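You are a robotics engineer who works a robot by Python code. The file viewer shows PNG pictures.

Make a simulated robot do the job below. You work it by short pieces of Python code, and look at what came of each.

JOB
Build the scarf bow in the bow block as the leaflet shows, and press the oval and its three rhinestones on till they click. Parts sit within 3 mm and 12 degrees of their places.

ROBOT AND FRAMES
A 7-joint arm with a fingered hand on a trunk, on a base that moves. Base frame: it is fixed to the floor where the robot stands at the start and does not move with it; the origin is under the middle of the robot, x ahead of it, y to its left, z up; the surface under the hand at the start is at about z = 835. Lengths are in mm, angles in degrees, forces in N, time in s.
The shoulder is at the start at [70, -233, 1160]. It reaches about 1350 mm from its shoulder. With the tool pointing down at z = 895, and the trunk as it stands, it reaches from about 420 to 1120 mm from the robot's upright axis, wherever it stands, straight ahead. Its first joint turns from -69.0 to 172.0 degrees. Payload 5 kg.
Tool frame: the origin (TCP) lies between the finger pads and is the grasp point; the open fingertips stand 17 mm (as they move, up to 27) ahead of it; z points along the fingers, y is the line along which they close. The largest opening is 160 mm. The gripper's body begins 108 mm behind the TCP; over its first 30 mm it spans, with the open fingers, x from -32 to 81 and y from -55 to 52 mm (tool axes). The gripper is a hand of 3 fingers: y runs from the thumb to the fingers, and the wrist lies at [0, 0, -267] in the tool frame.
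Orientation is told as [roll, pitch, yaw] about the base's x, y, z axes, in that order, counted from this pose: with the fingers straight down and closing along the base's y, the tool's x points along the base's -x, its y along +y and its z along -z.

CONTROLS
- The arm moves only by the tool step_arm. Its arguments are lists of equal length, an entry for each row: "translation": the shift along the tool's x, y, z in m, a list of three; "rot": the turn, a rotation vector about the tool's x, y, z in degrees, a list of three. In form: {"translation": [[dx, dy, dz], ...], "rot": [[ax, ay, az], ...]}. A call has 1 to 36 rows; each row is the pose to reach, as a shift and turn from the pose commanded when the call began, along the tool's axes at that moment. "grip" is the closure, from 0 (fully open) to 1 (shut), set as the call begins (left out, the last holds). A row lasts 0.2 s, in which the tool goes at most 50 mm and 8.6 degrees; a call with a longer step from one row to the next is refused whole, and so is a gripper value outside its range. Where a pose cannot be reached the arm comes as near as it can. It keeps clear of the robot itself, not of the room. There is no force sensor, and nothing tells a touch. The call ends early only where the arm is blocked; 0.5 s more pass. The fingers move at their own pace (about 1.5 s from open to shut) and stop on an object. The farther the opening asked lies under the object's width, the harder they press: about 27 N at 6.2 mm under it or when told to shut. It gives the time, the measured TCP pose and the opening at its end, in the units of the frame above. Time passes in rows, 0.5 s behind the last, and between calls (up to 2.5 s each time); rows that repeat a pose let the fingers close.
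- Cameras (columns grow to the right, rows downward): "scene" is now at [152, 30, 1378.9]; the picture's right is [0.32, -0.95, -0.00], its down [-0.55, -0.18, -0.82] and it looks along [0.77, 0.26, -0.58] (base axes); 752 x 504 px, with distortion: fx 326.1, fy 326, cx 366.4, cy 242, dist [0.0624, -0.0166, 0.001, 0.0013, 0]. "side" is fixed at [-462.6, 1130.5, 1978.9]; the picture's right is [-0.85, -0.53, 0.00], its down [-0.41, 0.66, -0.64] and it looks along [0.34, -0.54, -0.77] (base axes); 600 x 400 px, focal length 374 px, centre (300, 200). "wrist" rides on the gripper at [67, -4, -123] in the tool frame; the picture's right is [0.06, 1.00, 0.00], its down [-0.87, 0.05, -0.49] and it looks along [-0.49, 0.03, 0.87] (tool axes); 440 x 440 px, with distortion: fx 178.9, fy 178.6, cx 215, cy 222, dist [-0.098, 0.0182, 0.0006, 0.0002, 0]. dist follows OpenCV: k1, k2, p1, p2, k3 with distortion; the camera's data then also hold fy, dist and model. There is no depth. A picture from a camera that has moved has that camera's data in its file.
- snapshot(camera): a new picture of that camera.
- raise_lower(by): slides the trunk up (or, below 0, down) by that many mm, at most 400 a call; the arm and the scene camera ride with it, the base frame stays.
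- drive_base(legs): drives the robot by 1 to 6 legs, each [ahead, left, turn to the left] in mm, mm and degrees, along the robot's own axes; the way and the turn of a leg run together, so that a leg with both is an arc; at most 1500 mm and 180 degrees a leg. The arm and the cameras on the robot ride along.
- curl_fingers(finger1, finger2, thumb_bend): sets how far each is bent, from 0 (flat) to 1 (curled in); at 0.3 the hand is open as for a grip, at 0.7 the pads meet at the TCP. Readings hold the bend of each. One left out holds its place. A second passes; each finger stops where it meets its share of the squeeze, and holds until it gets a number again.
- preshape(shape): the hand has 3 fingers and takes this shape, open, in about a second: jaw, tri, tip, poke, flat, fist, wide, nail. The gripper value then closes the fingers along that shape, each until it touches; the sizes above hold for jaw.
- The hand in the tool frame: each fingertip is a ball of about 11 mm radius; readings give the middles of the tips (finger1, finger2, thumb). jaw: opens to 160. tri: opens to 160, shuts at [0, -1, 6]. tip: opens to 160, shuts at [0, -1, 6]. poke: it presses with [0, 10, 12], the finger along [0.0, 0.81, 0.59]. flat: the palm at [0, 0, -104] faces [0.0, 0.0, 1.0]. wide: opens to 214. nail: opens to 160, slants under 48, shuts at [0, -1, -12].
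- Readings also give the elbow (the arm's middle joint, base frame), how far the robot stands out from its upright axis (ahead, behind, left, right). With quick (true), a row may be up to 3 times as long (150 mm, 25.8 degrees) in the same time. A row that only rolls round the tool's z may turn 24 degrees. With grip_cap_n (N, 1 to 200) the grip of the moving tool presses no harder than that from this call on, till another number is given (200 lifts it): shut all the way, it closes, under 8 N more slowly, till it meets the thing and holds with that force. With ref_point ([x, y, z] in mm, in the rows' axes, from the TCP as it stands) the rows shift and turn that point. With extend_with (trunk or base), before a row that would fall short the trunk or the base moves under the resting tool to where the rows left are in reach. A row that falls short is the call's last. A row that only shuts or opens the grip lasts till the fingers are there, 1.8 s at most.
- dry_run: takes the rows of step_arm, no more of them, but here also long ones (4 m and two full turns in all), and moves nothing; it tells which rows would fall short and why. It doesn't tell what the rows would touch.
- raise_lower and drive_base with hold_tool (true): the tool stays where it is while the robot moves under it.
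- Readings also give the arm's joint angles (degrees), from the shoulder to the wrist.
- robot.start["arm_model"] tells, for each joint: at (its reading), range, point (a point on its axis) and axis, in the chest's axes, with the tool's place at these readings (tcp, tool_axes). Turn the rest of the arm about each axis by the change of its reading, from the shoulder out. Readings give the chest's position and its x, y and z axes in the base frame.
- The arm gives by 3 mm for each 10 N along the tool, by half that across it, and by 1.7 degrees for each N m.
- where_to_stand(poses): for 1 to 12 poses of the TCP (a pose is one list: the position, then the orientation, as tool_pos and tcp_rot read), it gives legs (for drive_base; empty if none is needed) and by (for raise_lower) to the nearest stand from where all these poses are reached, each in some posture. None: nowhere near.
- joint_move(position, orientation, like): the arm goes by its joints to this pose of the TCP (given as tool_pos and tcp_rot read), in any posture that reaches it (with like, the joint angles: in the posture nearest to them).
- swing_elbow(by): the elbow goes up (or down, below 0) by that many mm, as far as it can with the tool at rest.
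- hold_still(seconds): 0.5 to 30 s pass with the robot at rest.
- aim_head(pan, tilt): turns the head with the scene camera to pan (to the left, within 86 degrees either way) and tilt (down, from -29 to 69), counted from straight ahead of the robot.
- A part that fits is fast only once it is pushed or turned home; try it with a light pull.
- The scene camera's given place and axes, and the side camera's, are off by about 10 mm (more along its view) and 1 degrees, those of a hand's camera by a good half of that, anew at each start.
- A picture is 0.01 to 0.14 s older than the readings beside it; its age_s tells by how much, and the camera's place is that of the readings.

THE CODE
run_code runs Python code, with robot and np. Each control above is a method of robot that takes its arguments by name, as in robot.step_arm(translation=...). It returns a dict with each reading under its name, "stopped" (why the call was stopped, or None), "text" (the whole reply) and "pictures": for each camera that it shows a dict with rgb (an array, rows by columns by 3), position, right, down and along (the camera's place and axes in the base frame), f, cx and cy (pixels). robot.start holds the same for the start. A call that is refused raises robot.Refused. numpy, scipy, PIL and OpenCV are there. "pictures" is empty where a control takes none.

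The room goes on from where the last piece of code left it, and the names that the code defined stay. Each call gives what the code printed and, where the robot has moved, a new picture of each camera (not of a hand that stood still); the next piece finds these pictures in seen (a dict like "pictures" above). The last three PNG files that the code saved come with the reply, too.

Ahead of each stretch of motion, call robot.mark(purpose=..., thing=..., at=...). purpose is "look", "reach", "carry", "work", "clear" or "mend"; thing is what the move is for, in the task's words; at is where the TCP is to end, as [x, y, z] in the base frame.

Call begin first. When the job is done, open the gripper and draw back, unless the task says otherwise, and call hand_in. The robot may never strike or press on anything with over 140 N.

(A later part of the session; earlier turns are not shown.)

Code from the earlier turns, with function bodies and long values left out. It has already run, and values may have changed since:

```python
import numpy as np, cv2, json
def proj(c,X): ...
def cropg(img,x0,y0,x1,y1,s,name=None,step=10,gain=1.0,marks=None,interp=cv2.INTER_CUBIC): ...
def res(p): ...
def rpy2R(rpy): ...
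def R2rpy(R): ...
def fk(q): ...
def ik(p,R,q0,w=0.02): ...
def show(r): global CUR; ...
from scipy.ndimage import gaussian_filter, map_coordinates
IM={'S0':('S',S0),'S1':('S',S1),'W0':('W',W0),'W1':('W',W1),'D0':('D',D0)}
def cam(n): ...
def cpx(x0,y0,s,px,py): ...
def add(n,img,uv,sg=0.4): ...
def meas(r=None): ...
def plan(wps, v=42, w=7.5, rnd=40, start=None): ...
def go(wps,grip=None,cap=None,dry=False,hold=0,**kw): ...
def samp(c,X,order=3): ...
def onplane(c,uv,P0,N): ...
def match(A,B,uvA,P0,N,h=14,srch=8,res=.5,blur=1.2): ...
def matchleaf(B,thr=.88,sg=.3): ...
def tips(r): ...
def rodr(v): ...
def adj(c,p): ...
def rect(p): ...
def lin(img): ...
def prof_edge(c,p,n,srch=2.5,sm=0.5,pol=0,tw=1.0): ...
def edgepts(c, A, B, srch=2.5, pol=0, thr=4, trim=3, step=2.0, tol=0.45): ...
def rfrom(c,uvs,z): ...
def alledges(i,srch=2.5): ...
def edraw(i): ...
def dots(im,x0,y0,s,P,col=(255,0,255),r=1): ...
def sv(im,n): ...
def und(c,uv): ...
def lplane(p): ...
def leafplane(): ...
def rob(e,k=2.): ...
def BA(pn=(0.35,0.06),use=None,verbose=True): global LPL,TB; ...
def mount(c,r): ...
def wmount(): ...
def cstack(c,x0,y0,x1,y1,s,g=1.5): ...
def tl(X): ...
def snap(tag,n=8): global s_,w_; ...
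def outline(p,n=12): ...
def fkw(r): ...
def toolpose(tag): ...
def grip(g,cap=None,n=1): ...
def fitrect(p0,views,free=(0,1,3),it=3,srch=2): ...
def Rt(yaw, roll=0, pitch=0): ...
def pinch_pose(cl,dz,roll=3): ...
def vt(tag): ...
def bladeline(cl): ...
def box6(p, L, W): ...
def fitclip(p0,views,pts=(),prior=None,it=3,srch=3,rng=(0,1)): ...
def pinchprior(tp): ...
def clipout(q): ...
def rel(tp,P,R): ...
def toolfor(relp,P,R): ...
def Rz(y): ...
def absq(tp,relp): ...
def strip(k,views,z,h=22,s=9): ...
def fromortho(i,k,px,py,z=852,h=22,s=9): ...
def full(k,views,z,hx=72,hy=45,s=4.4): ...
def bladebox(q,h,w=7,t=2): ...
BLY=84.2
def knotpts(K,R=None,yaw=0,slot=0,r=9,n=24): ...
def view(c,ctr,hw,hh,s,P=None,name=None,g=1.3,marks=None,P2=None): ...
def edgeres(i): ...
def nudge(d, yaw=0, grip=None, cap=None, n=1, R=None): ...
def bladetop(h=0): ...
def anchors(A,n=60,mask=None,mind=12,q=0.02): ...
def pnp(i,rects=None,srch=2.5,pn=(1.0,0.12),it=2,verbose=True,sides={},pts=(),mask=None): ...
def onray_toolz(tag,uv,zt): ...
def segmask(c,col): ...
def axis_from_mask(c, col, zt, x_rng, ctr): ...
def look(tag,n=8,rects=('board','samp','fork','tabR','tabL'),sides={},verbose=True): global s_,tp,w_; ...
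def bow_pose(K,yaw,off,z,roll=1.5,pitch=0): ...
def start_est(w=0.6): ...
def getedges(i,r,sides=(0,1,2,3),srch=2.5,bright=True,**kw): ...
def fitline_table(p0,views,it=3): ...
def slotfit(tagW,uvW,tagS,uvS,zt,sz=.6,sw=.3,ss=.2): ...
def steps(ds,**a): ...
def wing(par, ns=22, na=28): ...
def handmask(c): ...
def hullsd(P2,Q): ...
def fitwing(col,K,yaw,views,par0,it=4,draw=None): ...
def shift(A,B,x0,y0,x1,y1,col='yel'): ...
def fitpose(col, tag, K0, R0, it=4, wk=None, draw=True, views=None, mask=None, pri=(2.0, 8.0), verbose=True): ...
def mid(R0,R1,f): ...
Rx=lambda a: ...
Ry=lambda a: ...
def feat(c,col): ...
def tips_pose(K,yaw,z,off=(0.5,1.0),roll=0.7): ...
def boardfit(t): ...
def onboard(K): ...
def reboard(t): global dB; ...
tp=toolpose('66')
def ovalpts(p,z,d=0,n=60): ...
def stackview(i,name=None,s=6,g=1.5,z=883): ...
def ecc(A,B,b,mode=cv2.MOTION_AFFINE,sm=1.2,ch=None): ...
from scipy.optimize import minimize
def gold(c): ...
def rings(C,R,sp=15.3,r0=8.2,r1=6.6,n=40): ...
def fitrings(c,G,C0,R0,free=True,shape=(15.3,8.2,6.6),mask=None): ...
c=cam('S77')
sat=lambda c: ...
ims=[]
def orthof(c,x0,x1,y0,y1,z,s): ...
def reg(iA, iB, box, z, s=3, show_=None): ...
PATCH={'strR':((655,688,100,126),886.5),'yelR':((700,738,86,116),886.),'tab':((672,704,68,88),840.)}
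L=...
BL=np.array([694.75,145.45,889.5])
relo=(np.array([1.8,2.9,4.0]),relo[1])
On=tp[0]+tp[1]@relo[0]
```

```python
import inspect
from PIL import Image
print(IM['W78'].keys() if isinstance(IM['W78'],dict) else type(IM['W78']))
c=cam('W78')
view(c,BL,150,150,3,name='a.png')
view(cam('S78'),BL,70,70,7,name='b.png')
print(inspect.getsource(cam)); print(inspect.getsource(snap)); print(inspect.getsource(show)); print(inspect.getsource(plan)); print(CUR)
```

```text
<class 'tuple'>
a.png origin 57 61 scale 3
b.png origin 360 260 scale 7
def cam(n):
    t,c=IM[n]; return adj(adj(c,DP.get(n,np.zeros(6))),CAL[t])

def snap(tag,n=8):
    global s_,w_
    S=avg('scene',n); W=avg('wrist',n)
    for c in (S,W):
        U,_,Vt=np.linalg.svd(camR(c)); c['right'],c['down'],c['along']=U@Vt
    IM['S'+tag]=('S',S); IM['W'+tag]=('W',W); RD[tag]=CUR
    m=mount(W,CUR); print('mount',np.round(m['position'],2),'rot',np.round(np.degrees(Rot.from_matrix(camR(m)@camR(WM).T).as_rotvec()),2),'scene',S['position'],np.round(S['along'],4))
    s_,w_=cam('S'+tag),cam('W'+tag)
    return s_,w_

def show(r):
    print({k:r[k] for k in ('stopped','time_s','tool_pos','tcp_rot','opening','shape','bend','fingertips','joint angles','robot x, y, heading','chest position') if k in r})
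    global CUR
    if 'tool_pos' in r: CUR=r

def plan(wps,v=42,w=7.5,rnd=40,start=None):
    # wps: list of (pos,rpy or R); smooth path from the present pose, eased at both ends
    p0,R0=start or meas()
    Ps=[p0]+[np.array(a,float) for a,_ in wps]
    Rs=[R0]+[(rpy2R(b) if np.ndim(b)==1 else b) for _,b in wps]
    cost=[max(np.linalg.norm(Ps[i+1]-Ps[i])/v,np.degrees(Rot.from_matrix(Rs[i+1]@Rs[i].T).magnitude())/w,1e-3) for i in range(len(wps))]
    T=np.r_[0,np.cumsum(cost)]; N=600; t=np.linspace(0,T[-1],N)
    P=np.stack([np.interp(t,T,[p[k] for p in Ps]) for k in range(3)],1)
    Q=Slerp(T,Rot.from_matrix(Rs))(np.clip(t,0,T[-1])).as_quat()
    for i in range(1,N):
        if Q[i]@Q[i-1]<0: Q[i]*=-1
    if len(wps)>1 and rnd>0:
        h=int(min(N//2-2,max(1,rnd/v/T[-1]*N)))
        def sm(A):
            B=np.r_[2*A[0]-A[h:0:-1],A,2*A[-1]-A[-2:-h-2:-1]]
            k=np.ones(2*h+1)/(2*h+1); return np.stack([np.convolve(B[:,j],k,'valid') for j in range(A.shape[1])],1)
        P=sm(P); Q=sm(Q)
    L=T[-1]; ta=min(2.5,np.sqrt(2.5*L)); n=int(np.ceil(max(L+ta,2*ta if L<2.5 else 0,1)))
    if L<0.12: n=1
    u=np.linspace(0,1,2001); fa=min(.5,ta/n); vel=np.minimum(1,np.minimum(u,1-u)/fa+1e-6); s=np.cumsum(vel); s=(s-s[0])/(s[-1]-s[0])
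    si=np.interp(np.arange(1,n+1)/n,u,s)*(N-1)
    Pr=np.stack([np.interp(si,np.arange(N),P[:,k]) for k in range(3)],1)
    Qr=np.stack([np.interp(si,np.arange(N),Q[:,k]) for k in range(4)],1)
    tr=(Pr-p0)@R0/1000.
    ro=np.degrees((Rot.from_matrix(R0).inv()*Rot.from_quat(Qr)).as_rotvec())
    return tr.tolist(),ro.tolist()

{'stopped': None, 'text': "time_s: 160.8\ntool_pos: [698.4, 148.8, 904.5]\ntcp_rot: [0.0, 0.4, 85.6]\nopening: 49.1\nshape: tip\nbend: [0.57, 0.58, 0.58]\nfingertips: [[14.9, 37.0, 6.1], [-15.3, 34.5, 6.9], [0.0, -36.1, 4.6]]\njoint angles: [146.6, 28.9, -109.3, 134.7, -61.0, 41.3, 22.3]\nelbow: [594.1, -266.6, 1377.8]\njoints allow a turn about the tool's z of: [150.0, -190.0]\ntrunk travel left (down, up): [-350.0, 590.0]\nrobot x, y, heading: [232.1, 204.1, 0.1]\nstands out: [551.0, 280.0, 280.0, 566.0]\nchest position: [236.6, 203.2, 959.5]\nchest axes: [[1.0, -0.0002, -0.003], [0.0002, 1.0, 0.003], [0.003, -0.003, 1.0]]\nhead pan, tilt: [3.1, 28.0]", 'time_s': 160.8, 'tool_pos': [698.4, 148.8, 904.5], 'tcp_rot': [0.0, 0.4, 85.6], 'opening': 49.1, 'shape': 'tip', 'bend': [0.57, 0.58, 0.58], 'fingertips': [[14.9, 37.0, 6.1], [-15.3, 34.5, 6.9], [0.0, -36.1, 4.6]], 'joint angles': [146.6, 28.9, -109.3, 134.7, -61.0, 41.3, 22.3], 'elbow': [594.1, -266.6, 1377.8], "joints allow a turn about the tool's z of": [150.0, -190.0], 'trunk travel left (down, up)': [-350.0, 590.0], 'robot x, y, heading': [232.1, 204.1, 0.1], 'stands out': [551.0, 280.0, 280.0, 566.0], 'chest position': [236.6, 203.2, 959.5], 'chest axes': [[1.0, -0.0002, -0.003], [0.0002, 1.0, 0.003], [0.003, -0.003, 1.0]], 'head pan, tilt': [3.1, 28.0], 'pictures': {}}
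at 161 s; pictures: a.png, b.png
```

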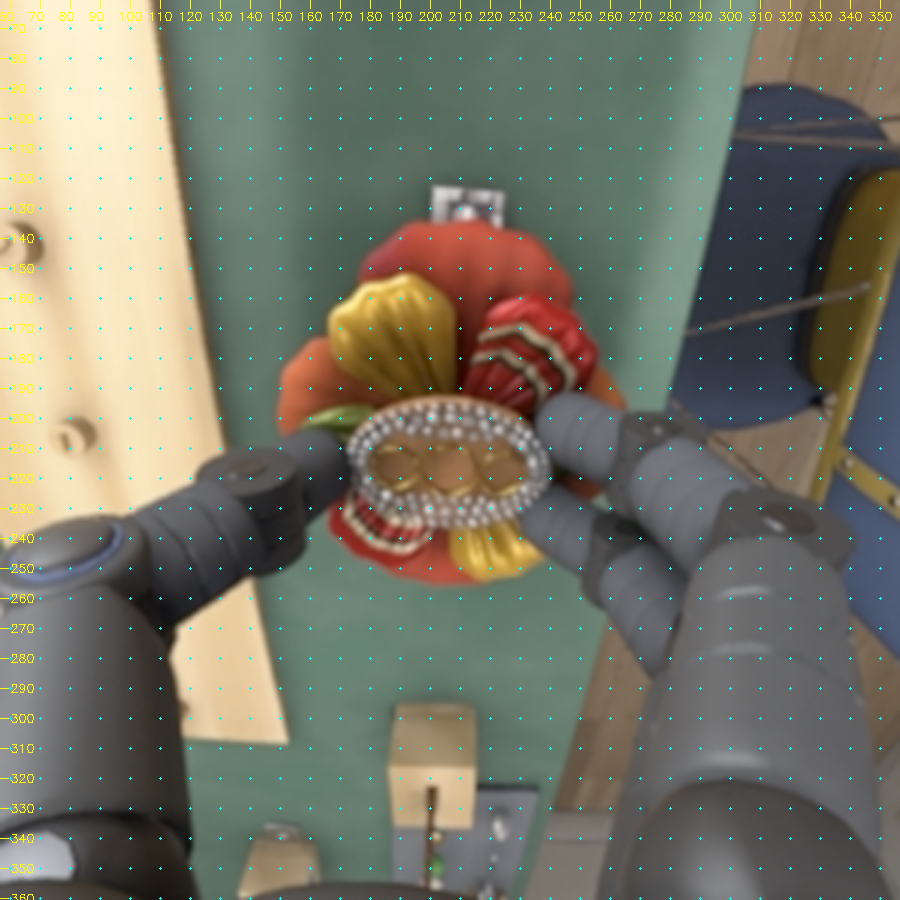

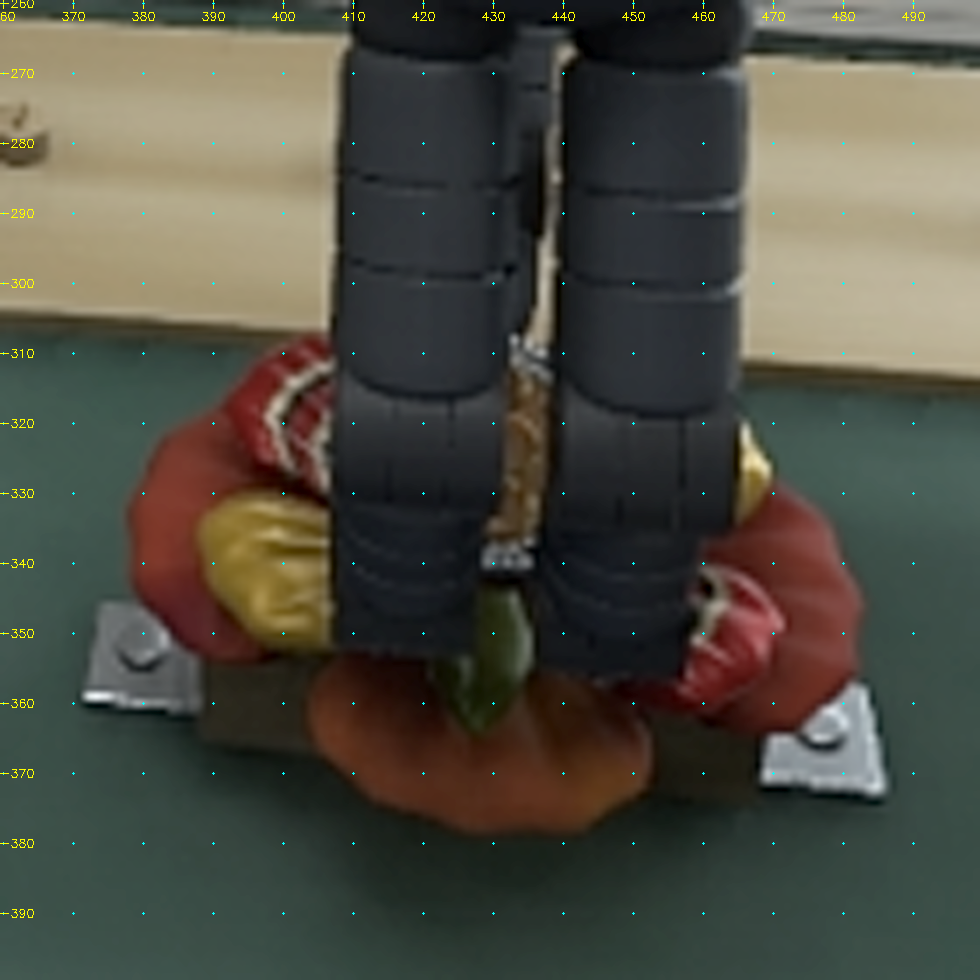

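```python
robot.mark(purpose='carry',thing='oval',at=[698.4,148.6,898.3])
r=steps([[0,-0.1,-1.5],[0,-0.15,-3.2],[0,-0.2,-4.8],[0,-0.2,-6.2]])
look('79')
On=tp[0]+tp[1]@relo[0]; print('On-BL',On-BL)
c=cam('W79')
view(c,BL,80,80,6,name='a.png')
view(cam('S79'),BL,70,70,7,name='b.png')
```

```text
{'stopped': None, 'time_s': 161.8, 'tool_pos': [699.0, 149.1, 900.6], 'tcp_rot': [0.0, 0.4, 85.6], 'opening': 49.8, 'shape': 'tip', 'bend': [0.57, 0.58, 0.58], 'fingertips': [[14.9, 37.0, 6.1], [-14.5, 34.8, 5.5], [0.0, -36.1, 4.6]], 'joint angles': [146.2, 28.8, -109.3, 134.9, -60.9, 40.8, 22.6], 'robot x, y, heading': [232.1, 204.1, 0.1], 'chest position': [236.3, 203.2, 959.6]}
mount [  66.3    -3.33 -123.24] rot [-0.06  0.08 -0.02] scene [ 391.2  208.6 1191.6] [ 0.8805  0.0483 -0.4715]
W79 dp [ 0.48 -1.2  -1.38 -0.02  0.07 -0.06] cost 33.7 edges [('board', 0, 46), ('board', 2, 22), ('board', 3, 16), ('samp', 0, 6), ('samp', 1, 11), ('samp', 2, 6), ('samp', 3, 9), ('tabR', 0, 13), ('tabR', 1, 21), ('tabR', 2, 12), ('tabL', 0, 9), ('tabL', 2, 5)] pts 0
tool [697.58 147.58 902.12] [-4.000e-02  4.300e-01  8.564e+01] minus reading [-1.4 -1.5  1.5]
On-BL [-0.19467175  0.52993947  8.63005319]
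a.png origin 127 133 scale 6
b.png origin 360 260 scale 7
at 163 s; pictures: scene, wrist, side, a.png, b.png
```

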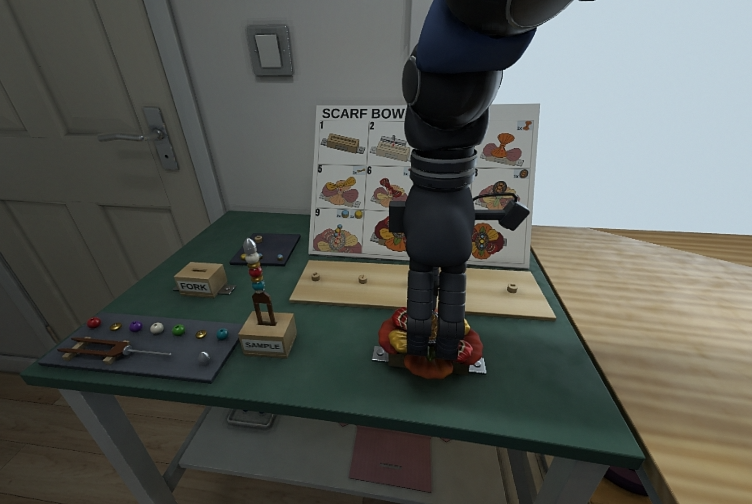

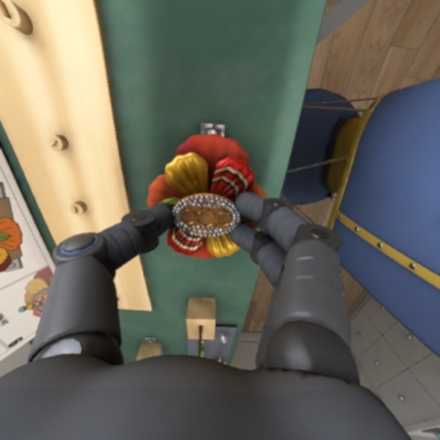

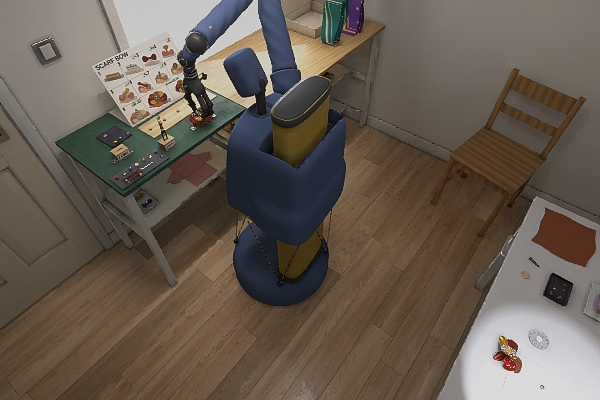

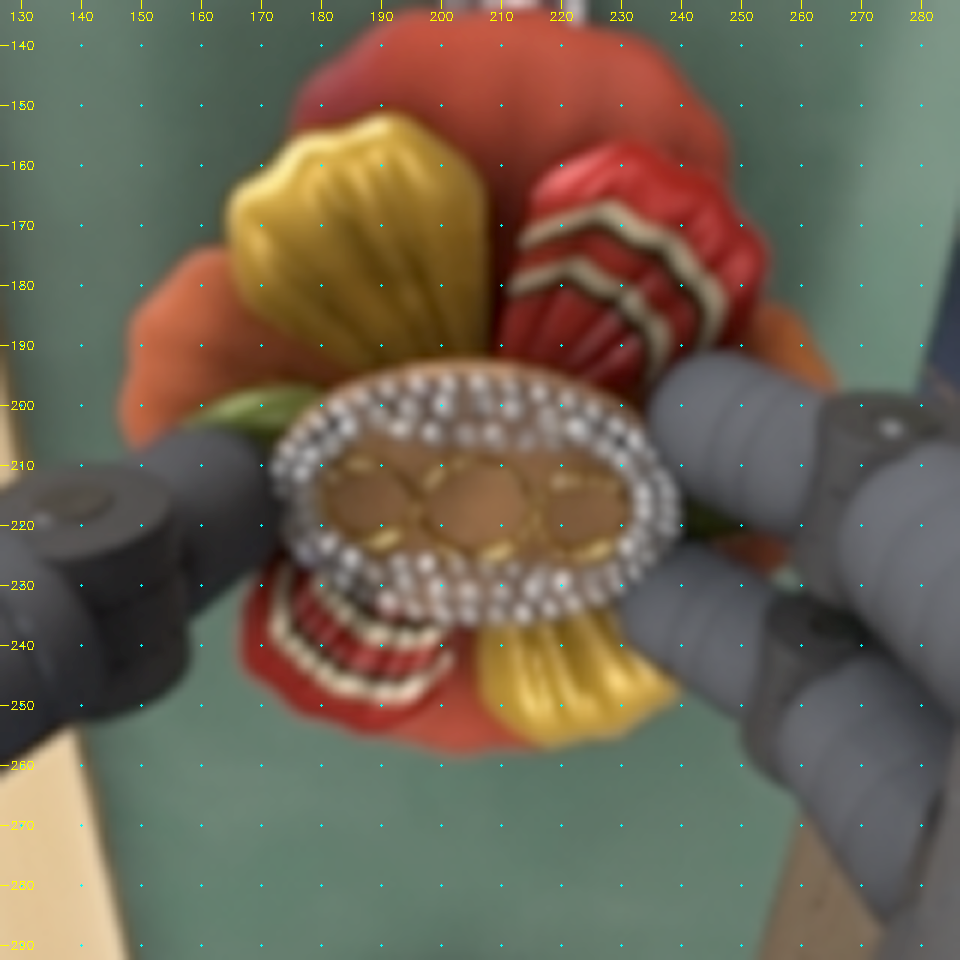

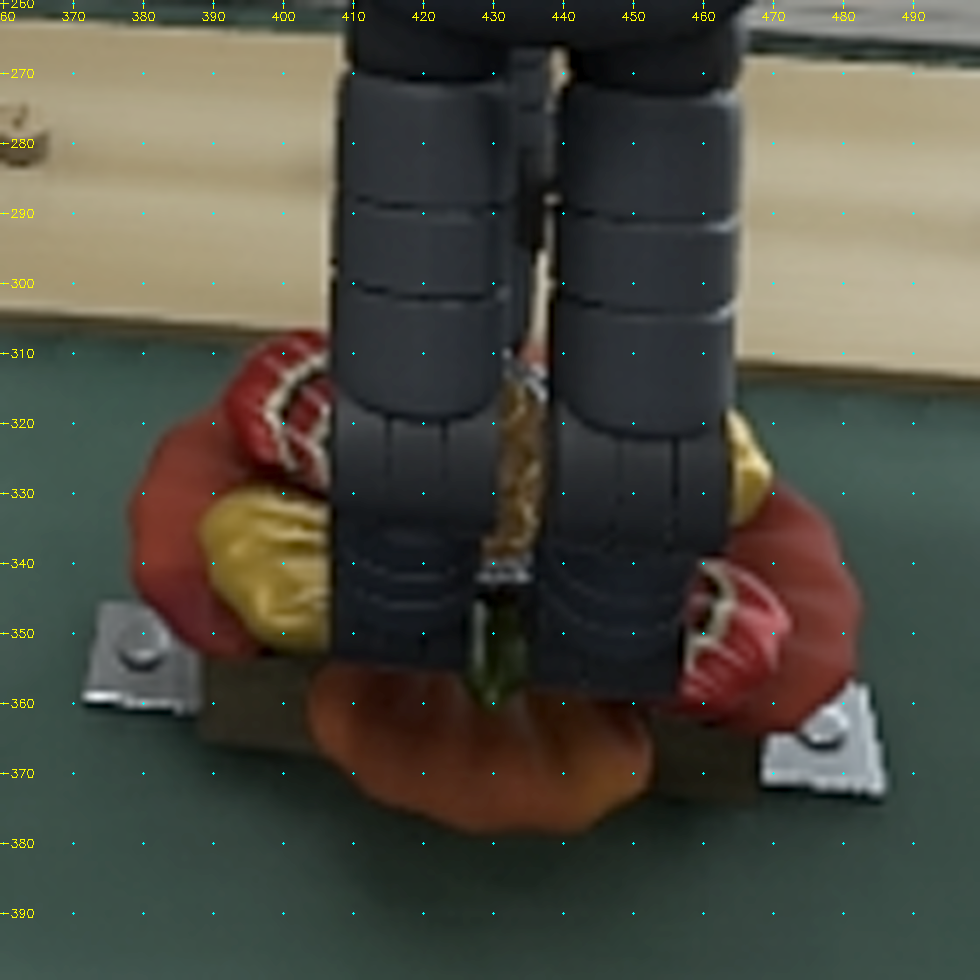

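```python
A=IM['W78'][1]['rgb']; B=IM['W79'][1]['rgb']
def side(A,B,box,s=8,name='a.png',g=1.2):
    x0,y0,x1,y1=box
    f=lambda I:cv2.resize((255*(np.clip(np.asarray(I,float)[y0:y1,x0:x1]/255,0,1))**(1/g)).astype(np.uint8),None,fx=s,fy=s,interpolation=cv2.INTER_CUBIC)
    Image.fromarray(np.concatenate([f(A),f(B)],1)).save(name)
side(A,B,(140,125,280,270),5,'a.png')
for box in((180,200,232,232),(176,203,198,228),(214,203,236,228),(194,200,216,232)):
    try: print(box,ecc(A,B,box))
    except Exception as e: print(e)
side(IM['S78'][1]['rgb'],IM['S79'][1]['rgb'],(370,295,495,385),6,'b.png',1.6)
```

```text
only integers, slices (`:`), ellipsis (`...`), numpy.newaxis (`None`) and integer or boolean arrays are valid indices
only integers, slices (`:`), ellipsis (`...`), numpy.newaxis (`None`) and integer or boolean arrays are valid indices
only integers, slices (`:`), ellipsis (`...`), numpy.newaxis (`None`) and integer or boolean arrays are valid indices
only integers, slices (`:`), ellipsis (`...`), numpy.newaxis (`None`) and integer or boolean arrays are valid indices
at 163 s; pictures: a.png, b.png
```

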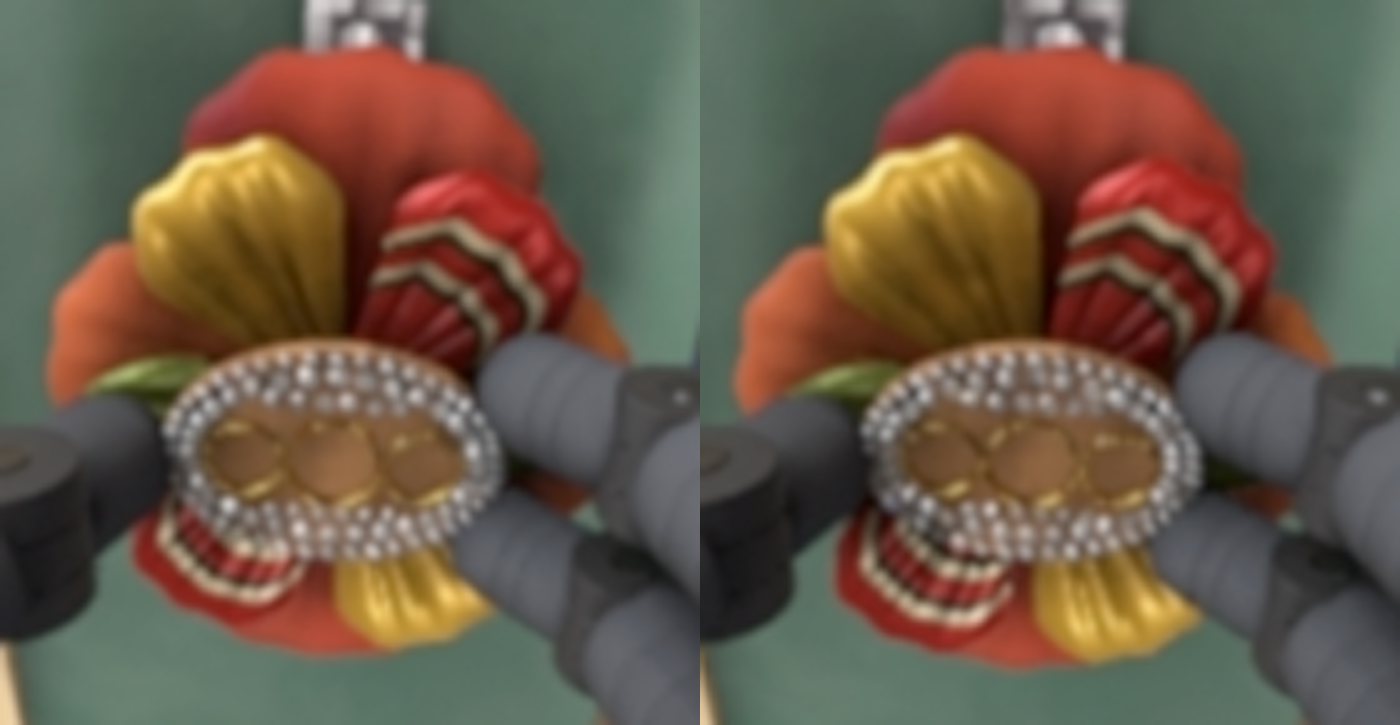

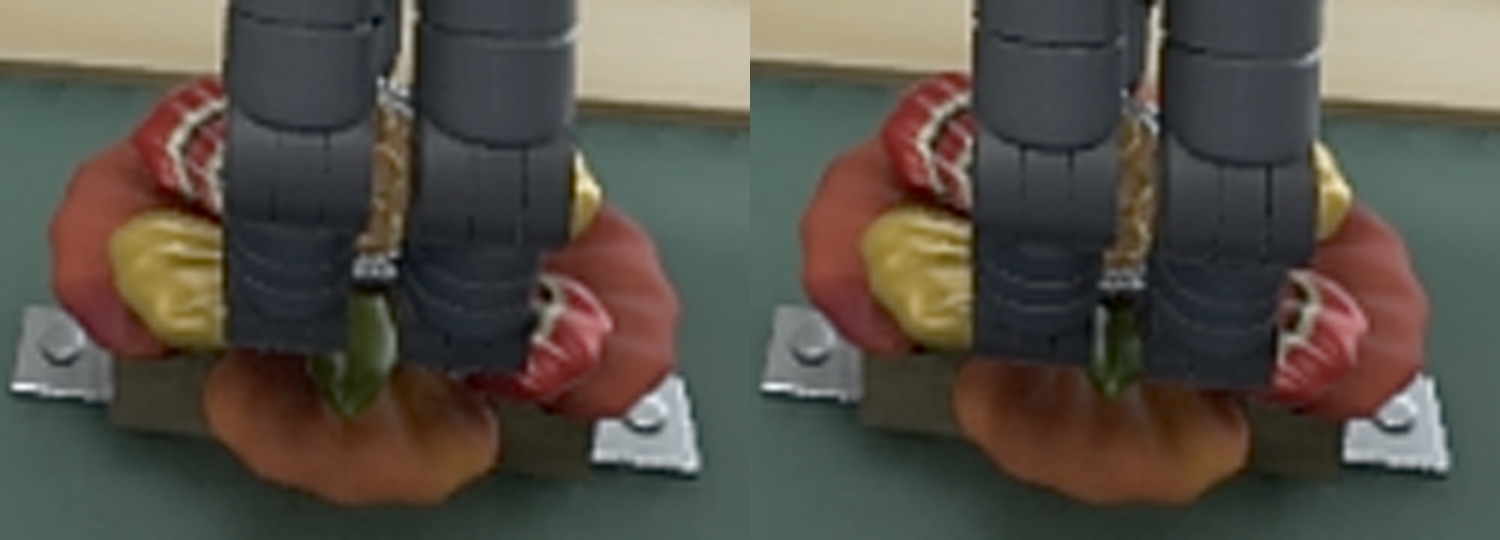

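```python
A=IM['W78'][1]; B=IM['W79'][1]
for box in((180,198,232,232),(176,203,198,228),(214,203,236,228),(194,198,216,232)):
    for md in (cv2.MOTION_AFFINE,cv2.MOTION_TRANSLATION):
        try: print(box,[np.ravel(x).tolist() for x in ecc(A,B,box,md,0.8)])
        except Exception as e: print(e)
print('fingers')
for box in((100,205,160,250),(245,195,300,225),(240,228,280,270)):
    print(box,[np.ravel(x).tolist() for x in ecc(A,B,box,cv2.MOTION_TRANSLATION,0.8)])
A=IM['S78'][1]; B=IM['S79'][1]
for box in((370,345,392,364),(465,356,490,376),(378,325,392,350),(470,335,486,356),(405,362,455,381),(389,329,406,352),(392,306,406,328),(458,340,474,362),(410,280,465,325),(429,312,438,342)):
    try: print(box,[np.ravel(x).tolist() for x in ecc(A,B,box,cv2.MOTION_TRANSLATION,0.8)][:2])
    except Exception as e: print(box,'x')
```

```text
(180, 198, 232, 232) [[0.3964], [-0.04, 0.53], [1.0211999416351318, 0.10029999911785126, 0.11389999836683273, 1.100100040435791]]
(180, 198, 232, 232) [[0.5938], [-0.14, -0.0], [1.0, 0.0, 0.0, 1.0]]
(176, 203, 198, 228) [[0.8178], [-0.37, -0.07], [0.9610999822616577, 0.008100000210106373, 0.02319999970495701, 0.9914000034332275]]
OpenCV(4.12.0) /io/opencv/modules/video/src/ecc.cpp:589: error: (-7:Iterations do not converge) The algorithm stopped before its convergence. The correlation is going to be minimized. Images may be uncorrelated or non-overlapped in function 'findTransformECC'

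OpenCV(4.12.0) /io/opencv/modules/video/src/ecc.cpp:574: error: (-7:Iterations do not converge) NaN encountered. in function 'findTransformECC'

OpenCV(4.12.0) /io/opencv/modules/video/src/ecc.cpp:574: error: (-7:Iterations do not converge) NaN encountered. in function 'findTransformECC'

OpenCV(4.12.0) /io/opencv/modules/video/src/ecc.cpp:589: error: (-7:Iterations do not converge) The algorithm stopped before its convergence. The correlation is going to be minimized. Images may be uncorrelated or non-overlapped in function 'findTransformECC'

(194, 198, 216, 232) [[0.5646], [-13.87, 2.0], [1.0, 0.0, 0.0, 1.0]]
fingers
(100, 205, 160, 250) [[0.9304], [-0.68, 0.46], [1.0, 0.0, 0.0, 1.0]]
(245, 195, 300, 225) [[0.9511], [-0.51, 0.3], [1.0, 0.0, 0.0, 1.0]]
(240, 228, 280, 270) [[0.9624], [-0.07, 0.07], [1.0, 0.0, 0.0, 1.0]]
(370, 345, 392, 364) [[0.8714], [0.54, 0.14]]
(465, 356, 490, 376) [[0.9947], [-0.02, -0.03]]
(378, 325, 392, 350) x
(470, 335, 486, 356) x
(405, 362, 455, 381) [[0.9643], [-0.0, 0.02]]
(389, 329, 406, 352) [[0.9114], [0.69, -0.28]]
(392, 306, 406, 328) [[0.939], [-0.49, -0.68]]
(458, 340, 474, 362) [[0.8978], [1.05, 0.01]]
(410, 280, 465, 325) [[0.8689], [-0.69, 3.14]]
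(429, 312, 438, 342) x
at 163 s; pictures: none, as the robot has not moved
```

```python
from scipy.optimize import least_squares
def pm(A,B,box,sm=0.8,aff=False,x0=(0,0)):
    fa=cv2.GaussianBlur(np.log(A['f32']+10).astype(np.float32),(0,0),sm); fb=cv2.GaussianBlur(np.log(B['f32']+10).astype(np.float32),(0,0),sm)
    yy,xx=np.mgrid[box[1]:box[3],box[0]:box[2]]; xx=xx.ravel().astype(float); yy=yy.ravel().astype(float); cx,cy=xx.mean(),yy.mean()
    a=fa[yy.astype(int),xx.astype(int)]; a=a-a.mean(0)
    def f(p):
        x=xx+p[0]; y=yy+p[1]
        if aff: x=x+p[2]*(xx-cx)/20+p[3]*(yy-cy)/20; y=y+p[4]*(xx-cx)/20+p[5]*(yy-cy)/20
        b=np.stack([map_coordinates(fb[...,k],[y,x],order=3,prefilter=False) for k in range(3)],1); b=b-b.mean(0)
        return (b*np.sum(a*b)/np.sum(b*b)-a).ravel()
    s=least_squares(f,np.r_[x0,np.zeros(4 if aff else 0)]+1e-3,diff_step=None,x_scale=1,jac='3-point',loss='soft_l1',f_scale=.05,method='trf') if False else minimize(lambda p:np.mean(np.sqrt(f(p)**2+.03**2)),np.r_[x0,np.zeros(4 if aff else 0)],method='Powell',options=dict(xtol=1e-3,ftol=1e-6))
    p=s.x.copy(); 
    if aff: p[2:]/=20
    return np.round(p,3),round(float(s.fun),4)
A=IM['W78'][1]; B=IM['W79'][1]
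print('oval',pm(A,B,(178,198,234,232),aff=True))
for box in((174,203,190,228),(222,203,238,228),(194,194,216,208),(194,224,216,236),(180,208,232,226)): print(box,pm(A,B,box))
print('fingers')
for box in((100,215,150,250),(250,200,300,225),(245,235,280,270),(60,240,100,270)): print(box,pm(A,B,box))
A=IM['S78'][1]; B=IM['S79'][1]
for box in((370,345,392,364),(465,356,490,376),(376,325,388,350),(472,335,486,356),(405,364,455,381),(387,329,404,352),(391,306,405,328),(460,340,474,362),(410,280,465,325),(431,312,437,342)): print(box,pm(A,B,box,x0=(0,2) if box[1] in(280,312) else (0,0)))
```

```text
oval (array([-0.304,  0.101,  0.001, -0.003,  0.004, -0.008]), 0.0784)
(174, 203, 190, 228) (array([-0.132, -0.221]), 0.1004)
(222, 203, 238, 228) (array([-0.315,  0.174]), 0.0802)
(194, 194, 216, 208) (array([-0.176,  0.185]), 0.0749)
(194, 224, 216, 236) (array([-0.211, -0.117]), 0.0826)
(180, 208, 232, 226) (array([-0.347,  0.098]), 0.0643)
fingers
(100, 215, 150, 250) (array([-0.41 ,  0.082]), 0.0355)
(250, 200, 300, 225) (array([-0.123,  0.154]), 0.0347)
(245, 235, 280, 270) (array([-0.14,  0.06]), 0.0327)
(60, 240, 100, 270) (array([-0.34 ,  0.123]), 0.0329)
(370, 345, 392, 364) (array([ 0.098, -0.124]), 0.0506)
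(465, 356, 490, 376) (array([-0.012, -0.047]), 0.0545)
(376, 325, 388, 350) (array([ 0.172, -0.399]), 0.0363)
(472, 335, 486, 356) (array([0.058, 0.093]), 0.0416)
(405, 364, 455, 381) (array([ 0.116, -0.003]), 0.0617)
(387, 329, 404, 352) (array([ 0.424, -0.391]), 0.0605)
(391, 306, 405, 328) (array([-0.452, -0.631]), 0.0938)
(460, 340, 474, 362) (array([1.283, 0.015]), 0.0683)
(410, 280, 465, 325) (array([-0.734,  3.187]), 0.0662)
(431, 312, 437, 342) (array([-0.422,  1.887]), 0.1132)
at 163 s; pictures: none, as the robot has not moved
```

```python
robot.mark(purpose='clear',thing='oval',at=[698.8,149.0,901])
r=steps([[0,0,0.7],[0,0,1.3],[0,0,1.3]],grip=0.645)
look('80')
A=IM['W79'][1]; B=IM['W80'][1]
print('oval',pm(A,B,(178,198,234,232),aff=True))
side(A['rgb'],B['rgb'],(140,125,280,270),5,'a.png')
side(IM['S79'][1]['rgb'],IM['S80'][1]['rgb'],(370,295,495,385),6,'b.png',1.6)
```

```text
{'stopped': None, 'time_s': 164.4, 'tool_pos': [698.7, 149.6, 900.5], 'tcp_rot': [0.0, 0.4, 85.6], 'opening': 57.8, 'shape': 'tip', 'bend': [0.56, 0.56, 0.56], 'fingertips': [[15.6, 38.7, 7.3], [-15.0, 40.4, 5.8], [-0.2, -40.6, 5.0]], 'joint angles': [146.1, 28.8, -109.2, 135.0, -60.9, 40.7, 22.7], 'robot x, y, heading': [232.1, 204.1, 0.1], 'chest position': [236.6, 203.2, 959.5]}
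mount [  68.29   -3.58 -123.13] rot [0.   0.11 0.11] scene [ 391.6  208.6 1191.6] [ 0.8804  0.0483 -0.4718]
W80 dp [ 0.73  0.5   0.12 -0.02  0.07  0.  ] cost 56.6 edges [('board', 0, 47), ('board', 2, 22), ('board', 3, 16), ('samp', 0, 6), ('samp', 1, 11), ('samp', 2, 6), ('samp', 3, 9), ('tabR', 0, 12), ('tabR', 1, 21), ('tabR', 2, 11), ('tabL', 0, 6), ('tabL', 2, 9)] pts 0
tool [697.25 148.43 901.5 ] [-0.09  0.37 85.67] minus reading [-1.5 -1.2  1. ]
oval (array([-5.570e-01, -1.378e+00,  1.000e-03, -3.900e-02,  3.300e-02,
       -3.000e-03]), 0.0919)
at 165 s; pictures: scene, wrist, side, a.png, b.png
```

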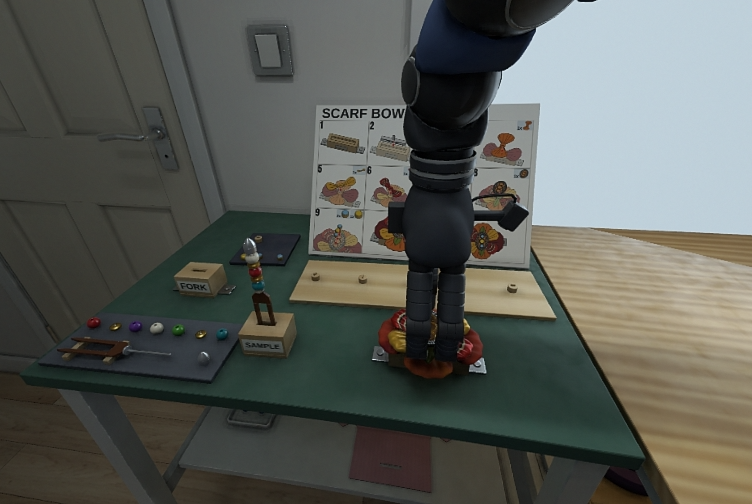

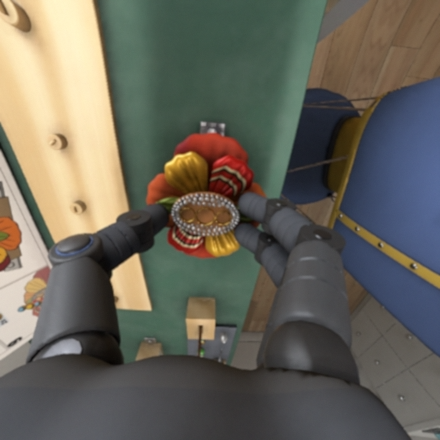

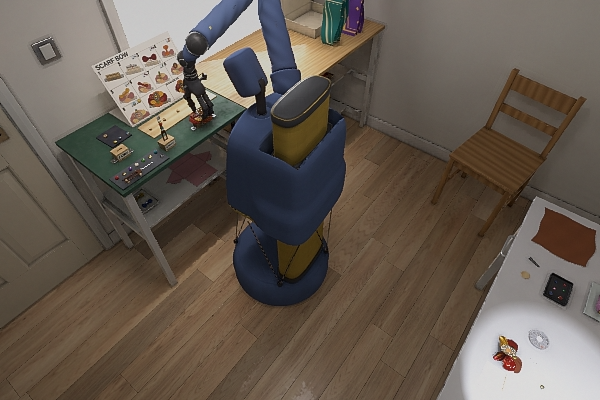

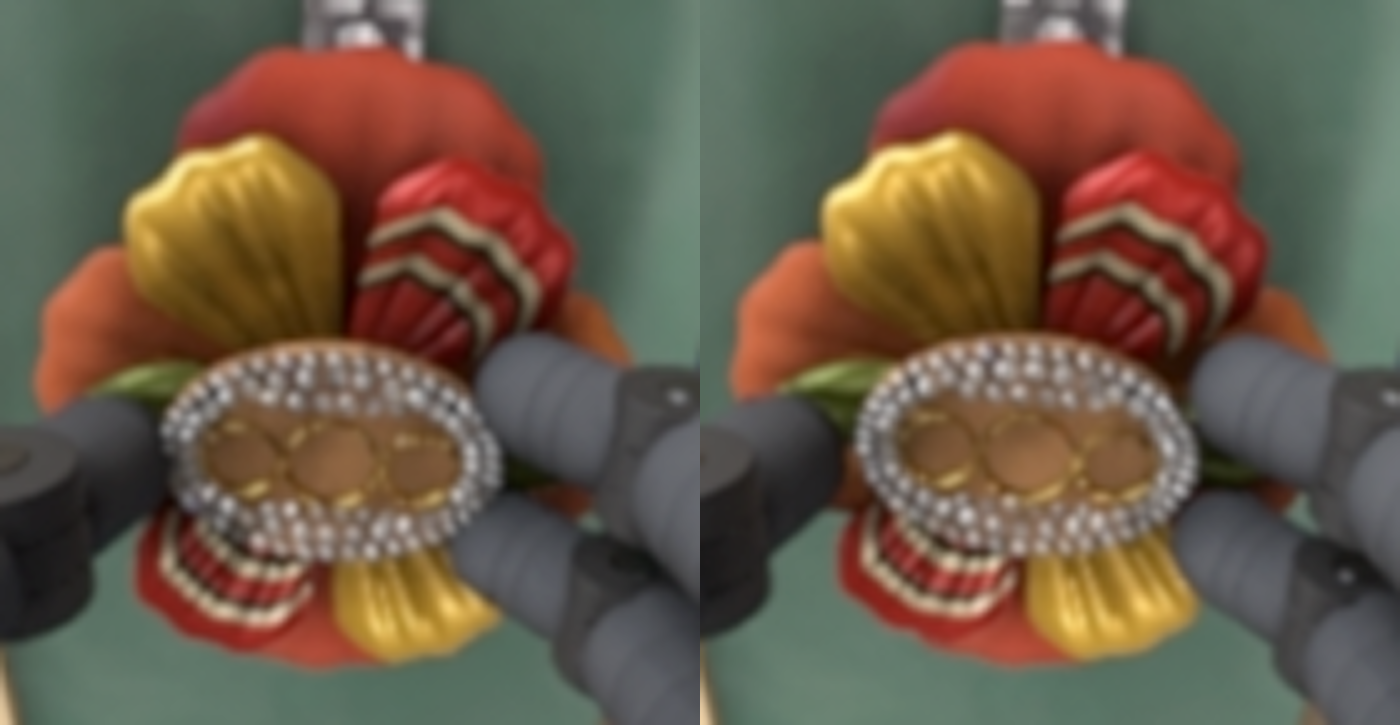

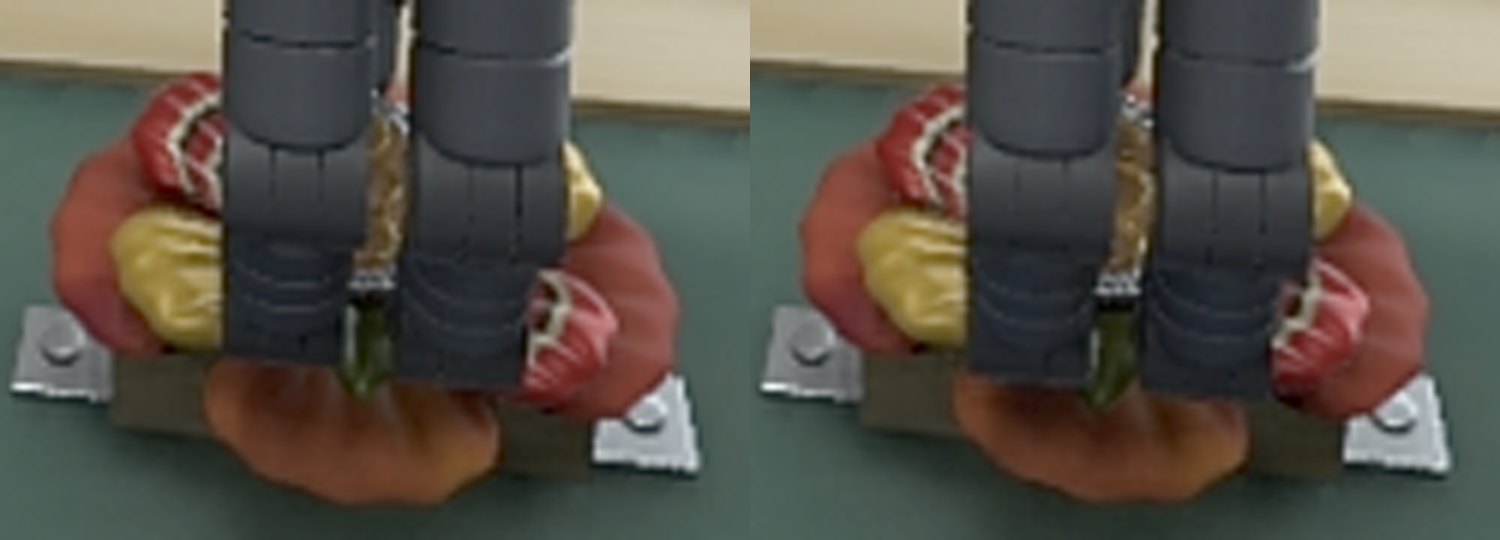

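```python
robot.mark(purpose='clear',thing='oval',at=[697,147,923])
r=steps([[0,0,2.5],[0,0,7],[-0.3,-0.3,14],[-1.0,-1.2,20],[-1.4,-1.8,22.5]])
look('81')
view(cam('W81'),BL,70,70,7,name='a.png',P=rings(np.array([BL[0],BL[1],896]),Rz(BLY-90),15,7.9,6.45,n=12))
view(cam('S81'),BL,65,50,8,name='b.png',g=1.6,P=rings(np.array([BL[0],BL[1],896]),Rz(BLY-90),15,7.9,6.45,n=12))
```

```text
{'stopped': None, 'time_s': 166.0, 'tool_pos': [696.3, 146.0, 922.7], 'tcp_rot': [0.0, 0.4, 85.7], 'opening': 57.7, 'shape': 'tip', 'bend': [0.56, 0.56, 0.56], 'fingertips': [[15.6, 38.7, 7.3], [-14.9, 39.0, 6.0], [-0.2, -40.6, 5.0]], 'joint angles': [148.1, 29.4, -108.7, 133.9, -61.8, 43.6, 21.3], 'robot x, y, heading': [232.1, 204.1, 0.1], 'chest position': [236.3, 203.3, 957.8]}
mount [  66.14   -2.8  -124.34] rot [-0.08  0.16 -0.02] scene [ 391.5  208.5 1190.6] [ 0.8804  0.0483 -0.4717]
W81 dp [-0.46 -0.91 -0.35 -0.05  0.07 -0.05] cost 27.6 edges [('board', 0, 48), ('board', 2, 28), ('board', 3, 19), ('samp', 0, 6), ('samp', 1, 10), ('samp', 2, 6), ('samp', 3, 8), ('fork', 1, 7), ('tabR', 0, 10), ('tabR', 1, 18), ('tabR', 2, 10), ('tabL', 2, 7)] pts 0
tool [695.49 145.45 924.57] [-0.09  0.42 85.68] minus reading [-0.8 -0.5  1.9]
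a.png origin 135 135 scale 7
b.png origin 365 280 scale 8
at 166 s; pictures: scene, wrist, side, a.png, b.png
```

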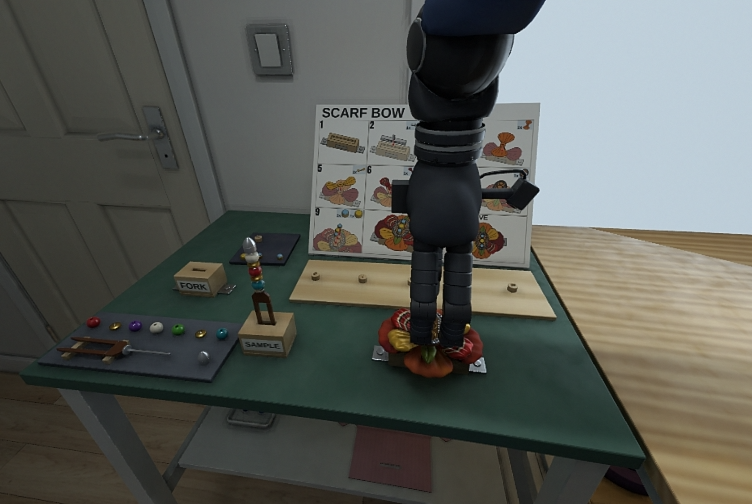

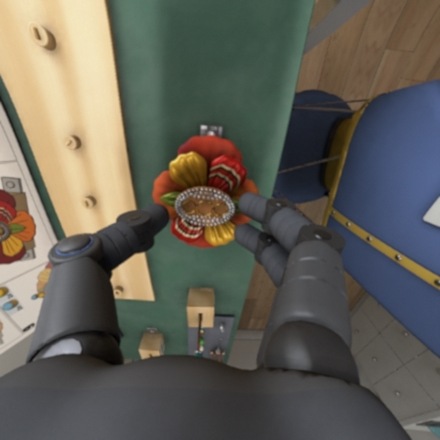

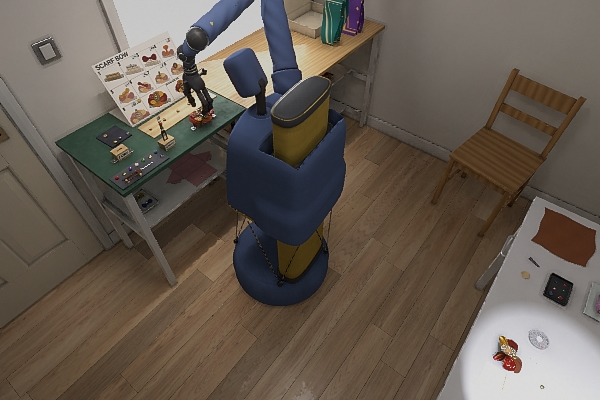

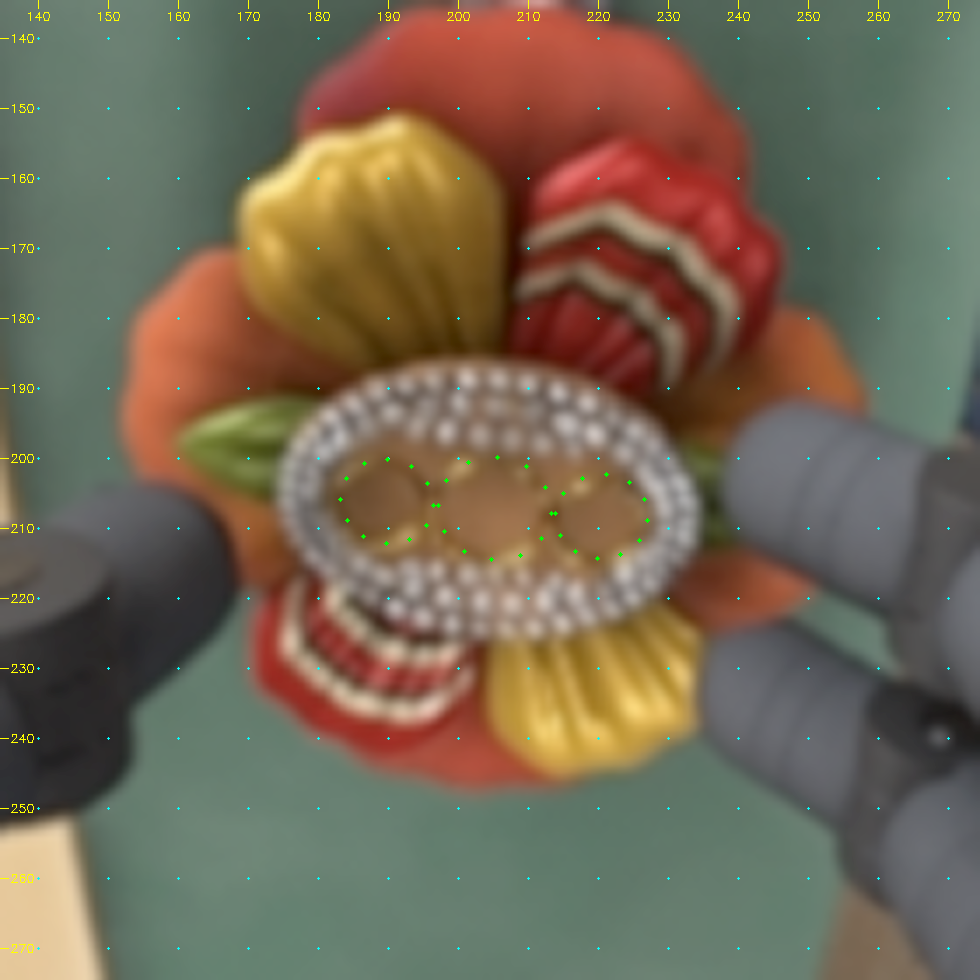

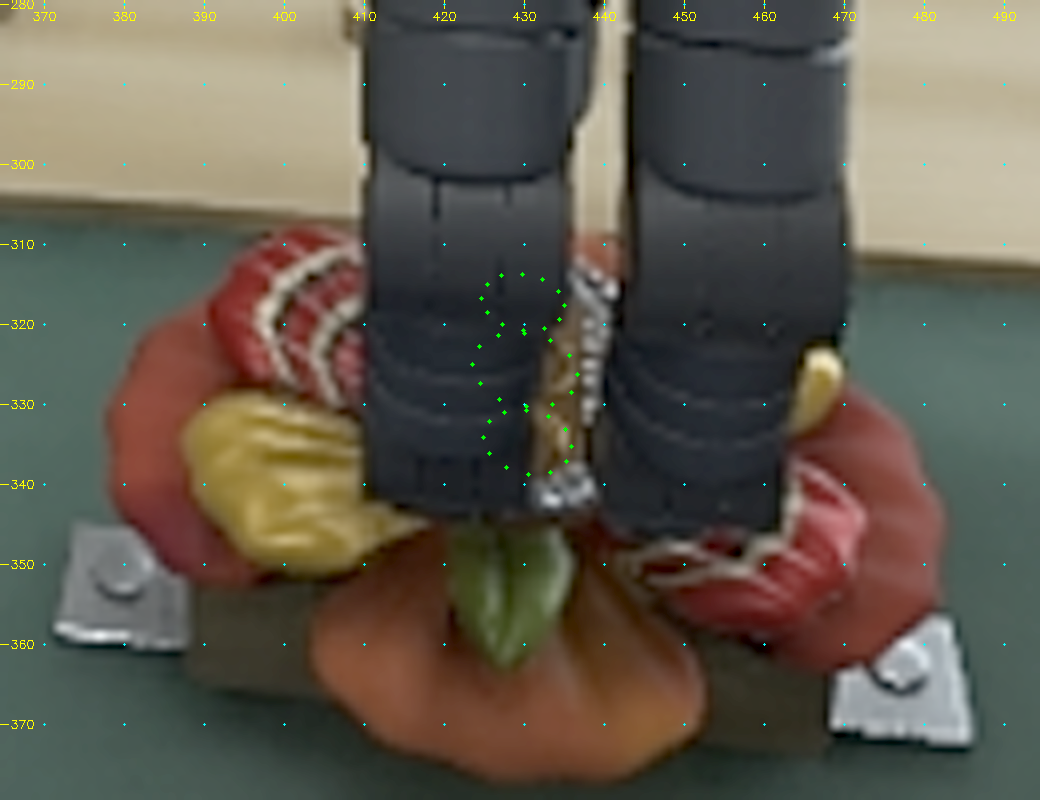

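```python
c=cam('W81'); G=gold(IM['W81'][1])
for z in (895,896,897,898):
    C,Rr,sh,sc=fitrings(c,G,np.array([BL[0],BL[1],z]),Rz(BLY-90),free=False,shape=(15,7.9,6.45)); print(z,np.round(C-BL,2),np.round(np.degrees(np.arctan2(Rr[1,0],Rr[0,0])),1),round(sc,3))
C,Rr,sh,sc=fitrings(c,G,np.array([BL[0],BL[1],896.]),Rz(BLY-90),free=False,shape=(15,7.9,6.45)); yw=np.degrees(np.arctan2(Rr[1,0],Rr[0,0]))
view(cam('W81'),BL,45,40,11,name='a.png',P=ovalpts([C[0],C[1],yw,30,21],894.8),P2=rings(C,Rr,15,7.9,6.45,n=16))
view(cam('S81'),C,30,30,16,name='b.png',g=1.6,P=ovalpts([C[0],C[1],yw,30,21],894.8),P2=rings(C,Rr,15,7.9,6.45,n=16))
view(cam('S78'),C,30,30,16,name='c.png',g=1.6,P=ovalpts([BL[0]-.13,BL[1]+.29,yw,30,21],BL[2]+12.7-1.2),P2=rings(BL+[-.13,.29,12.7],Rr,15,7.9,6.45,n=16))
```

```text
895 [1.46 1.58 5.5 ] -5.9 0.217
896 [1.31 1.14 6.5 ] -6.0 0.215
897 [1.26 0.68 7.5 ] -6.0 0.212
898 [1.21 0.28 8.5 ] -5.9 0.207
a.png origin 160 165 scale 11
b.png origin 399 295 scale 16
c.png origin 399 295 scale 16
at 166 s; pictures: a.png, b.png, c.png
```

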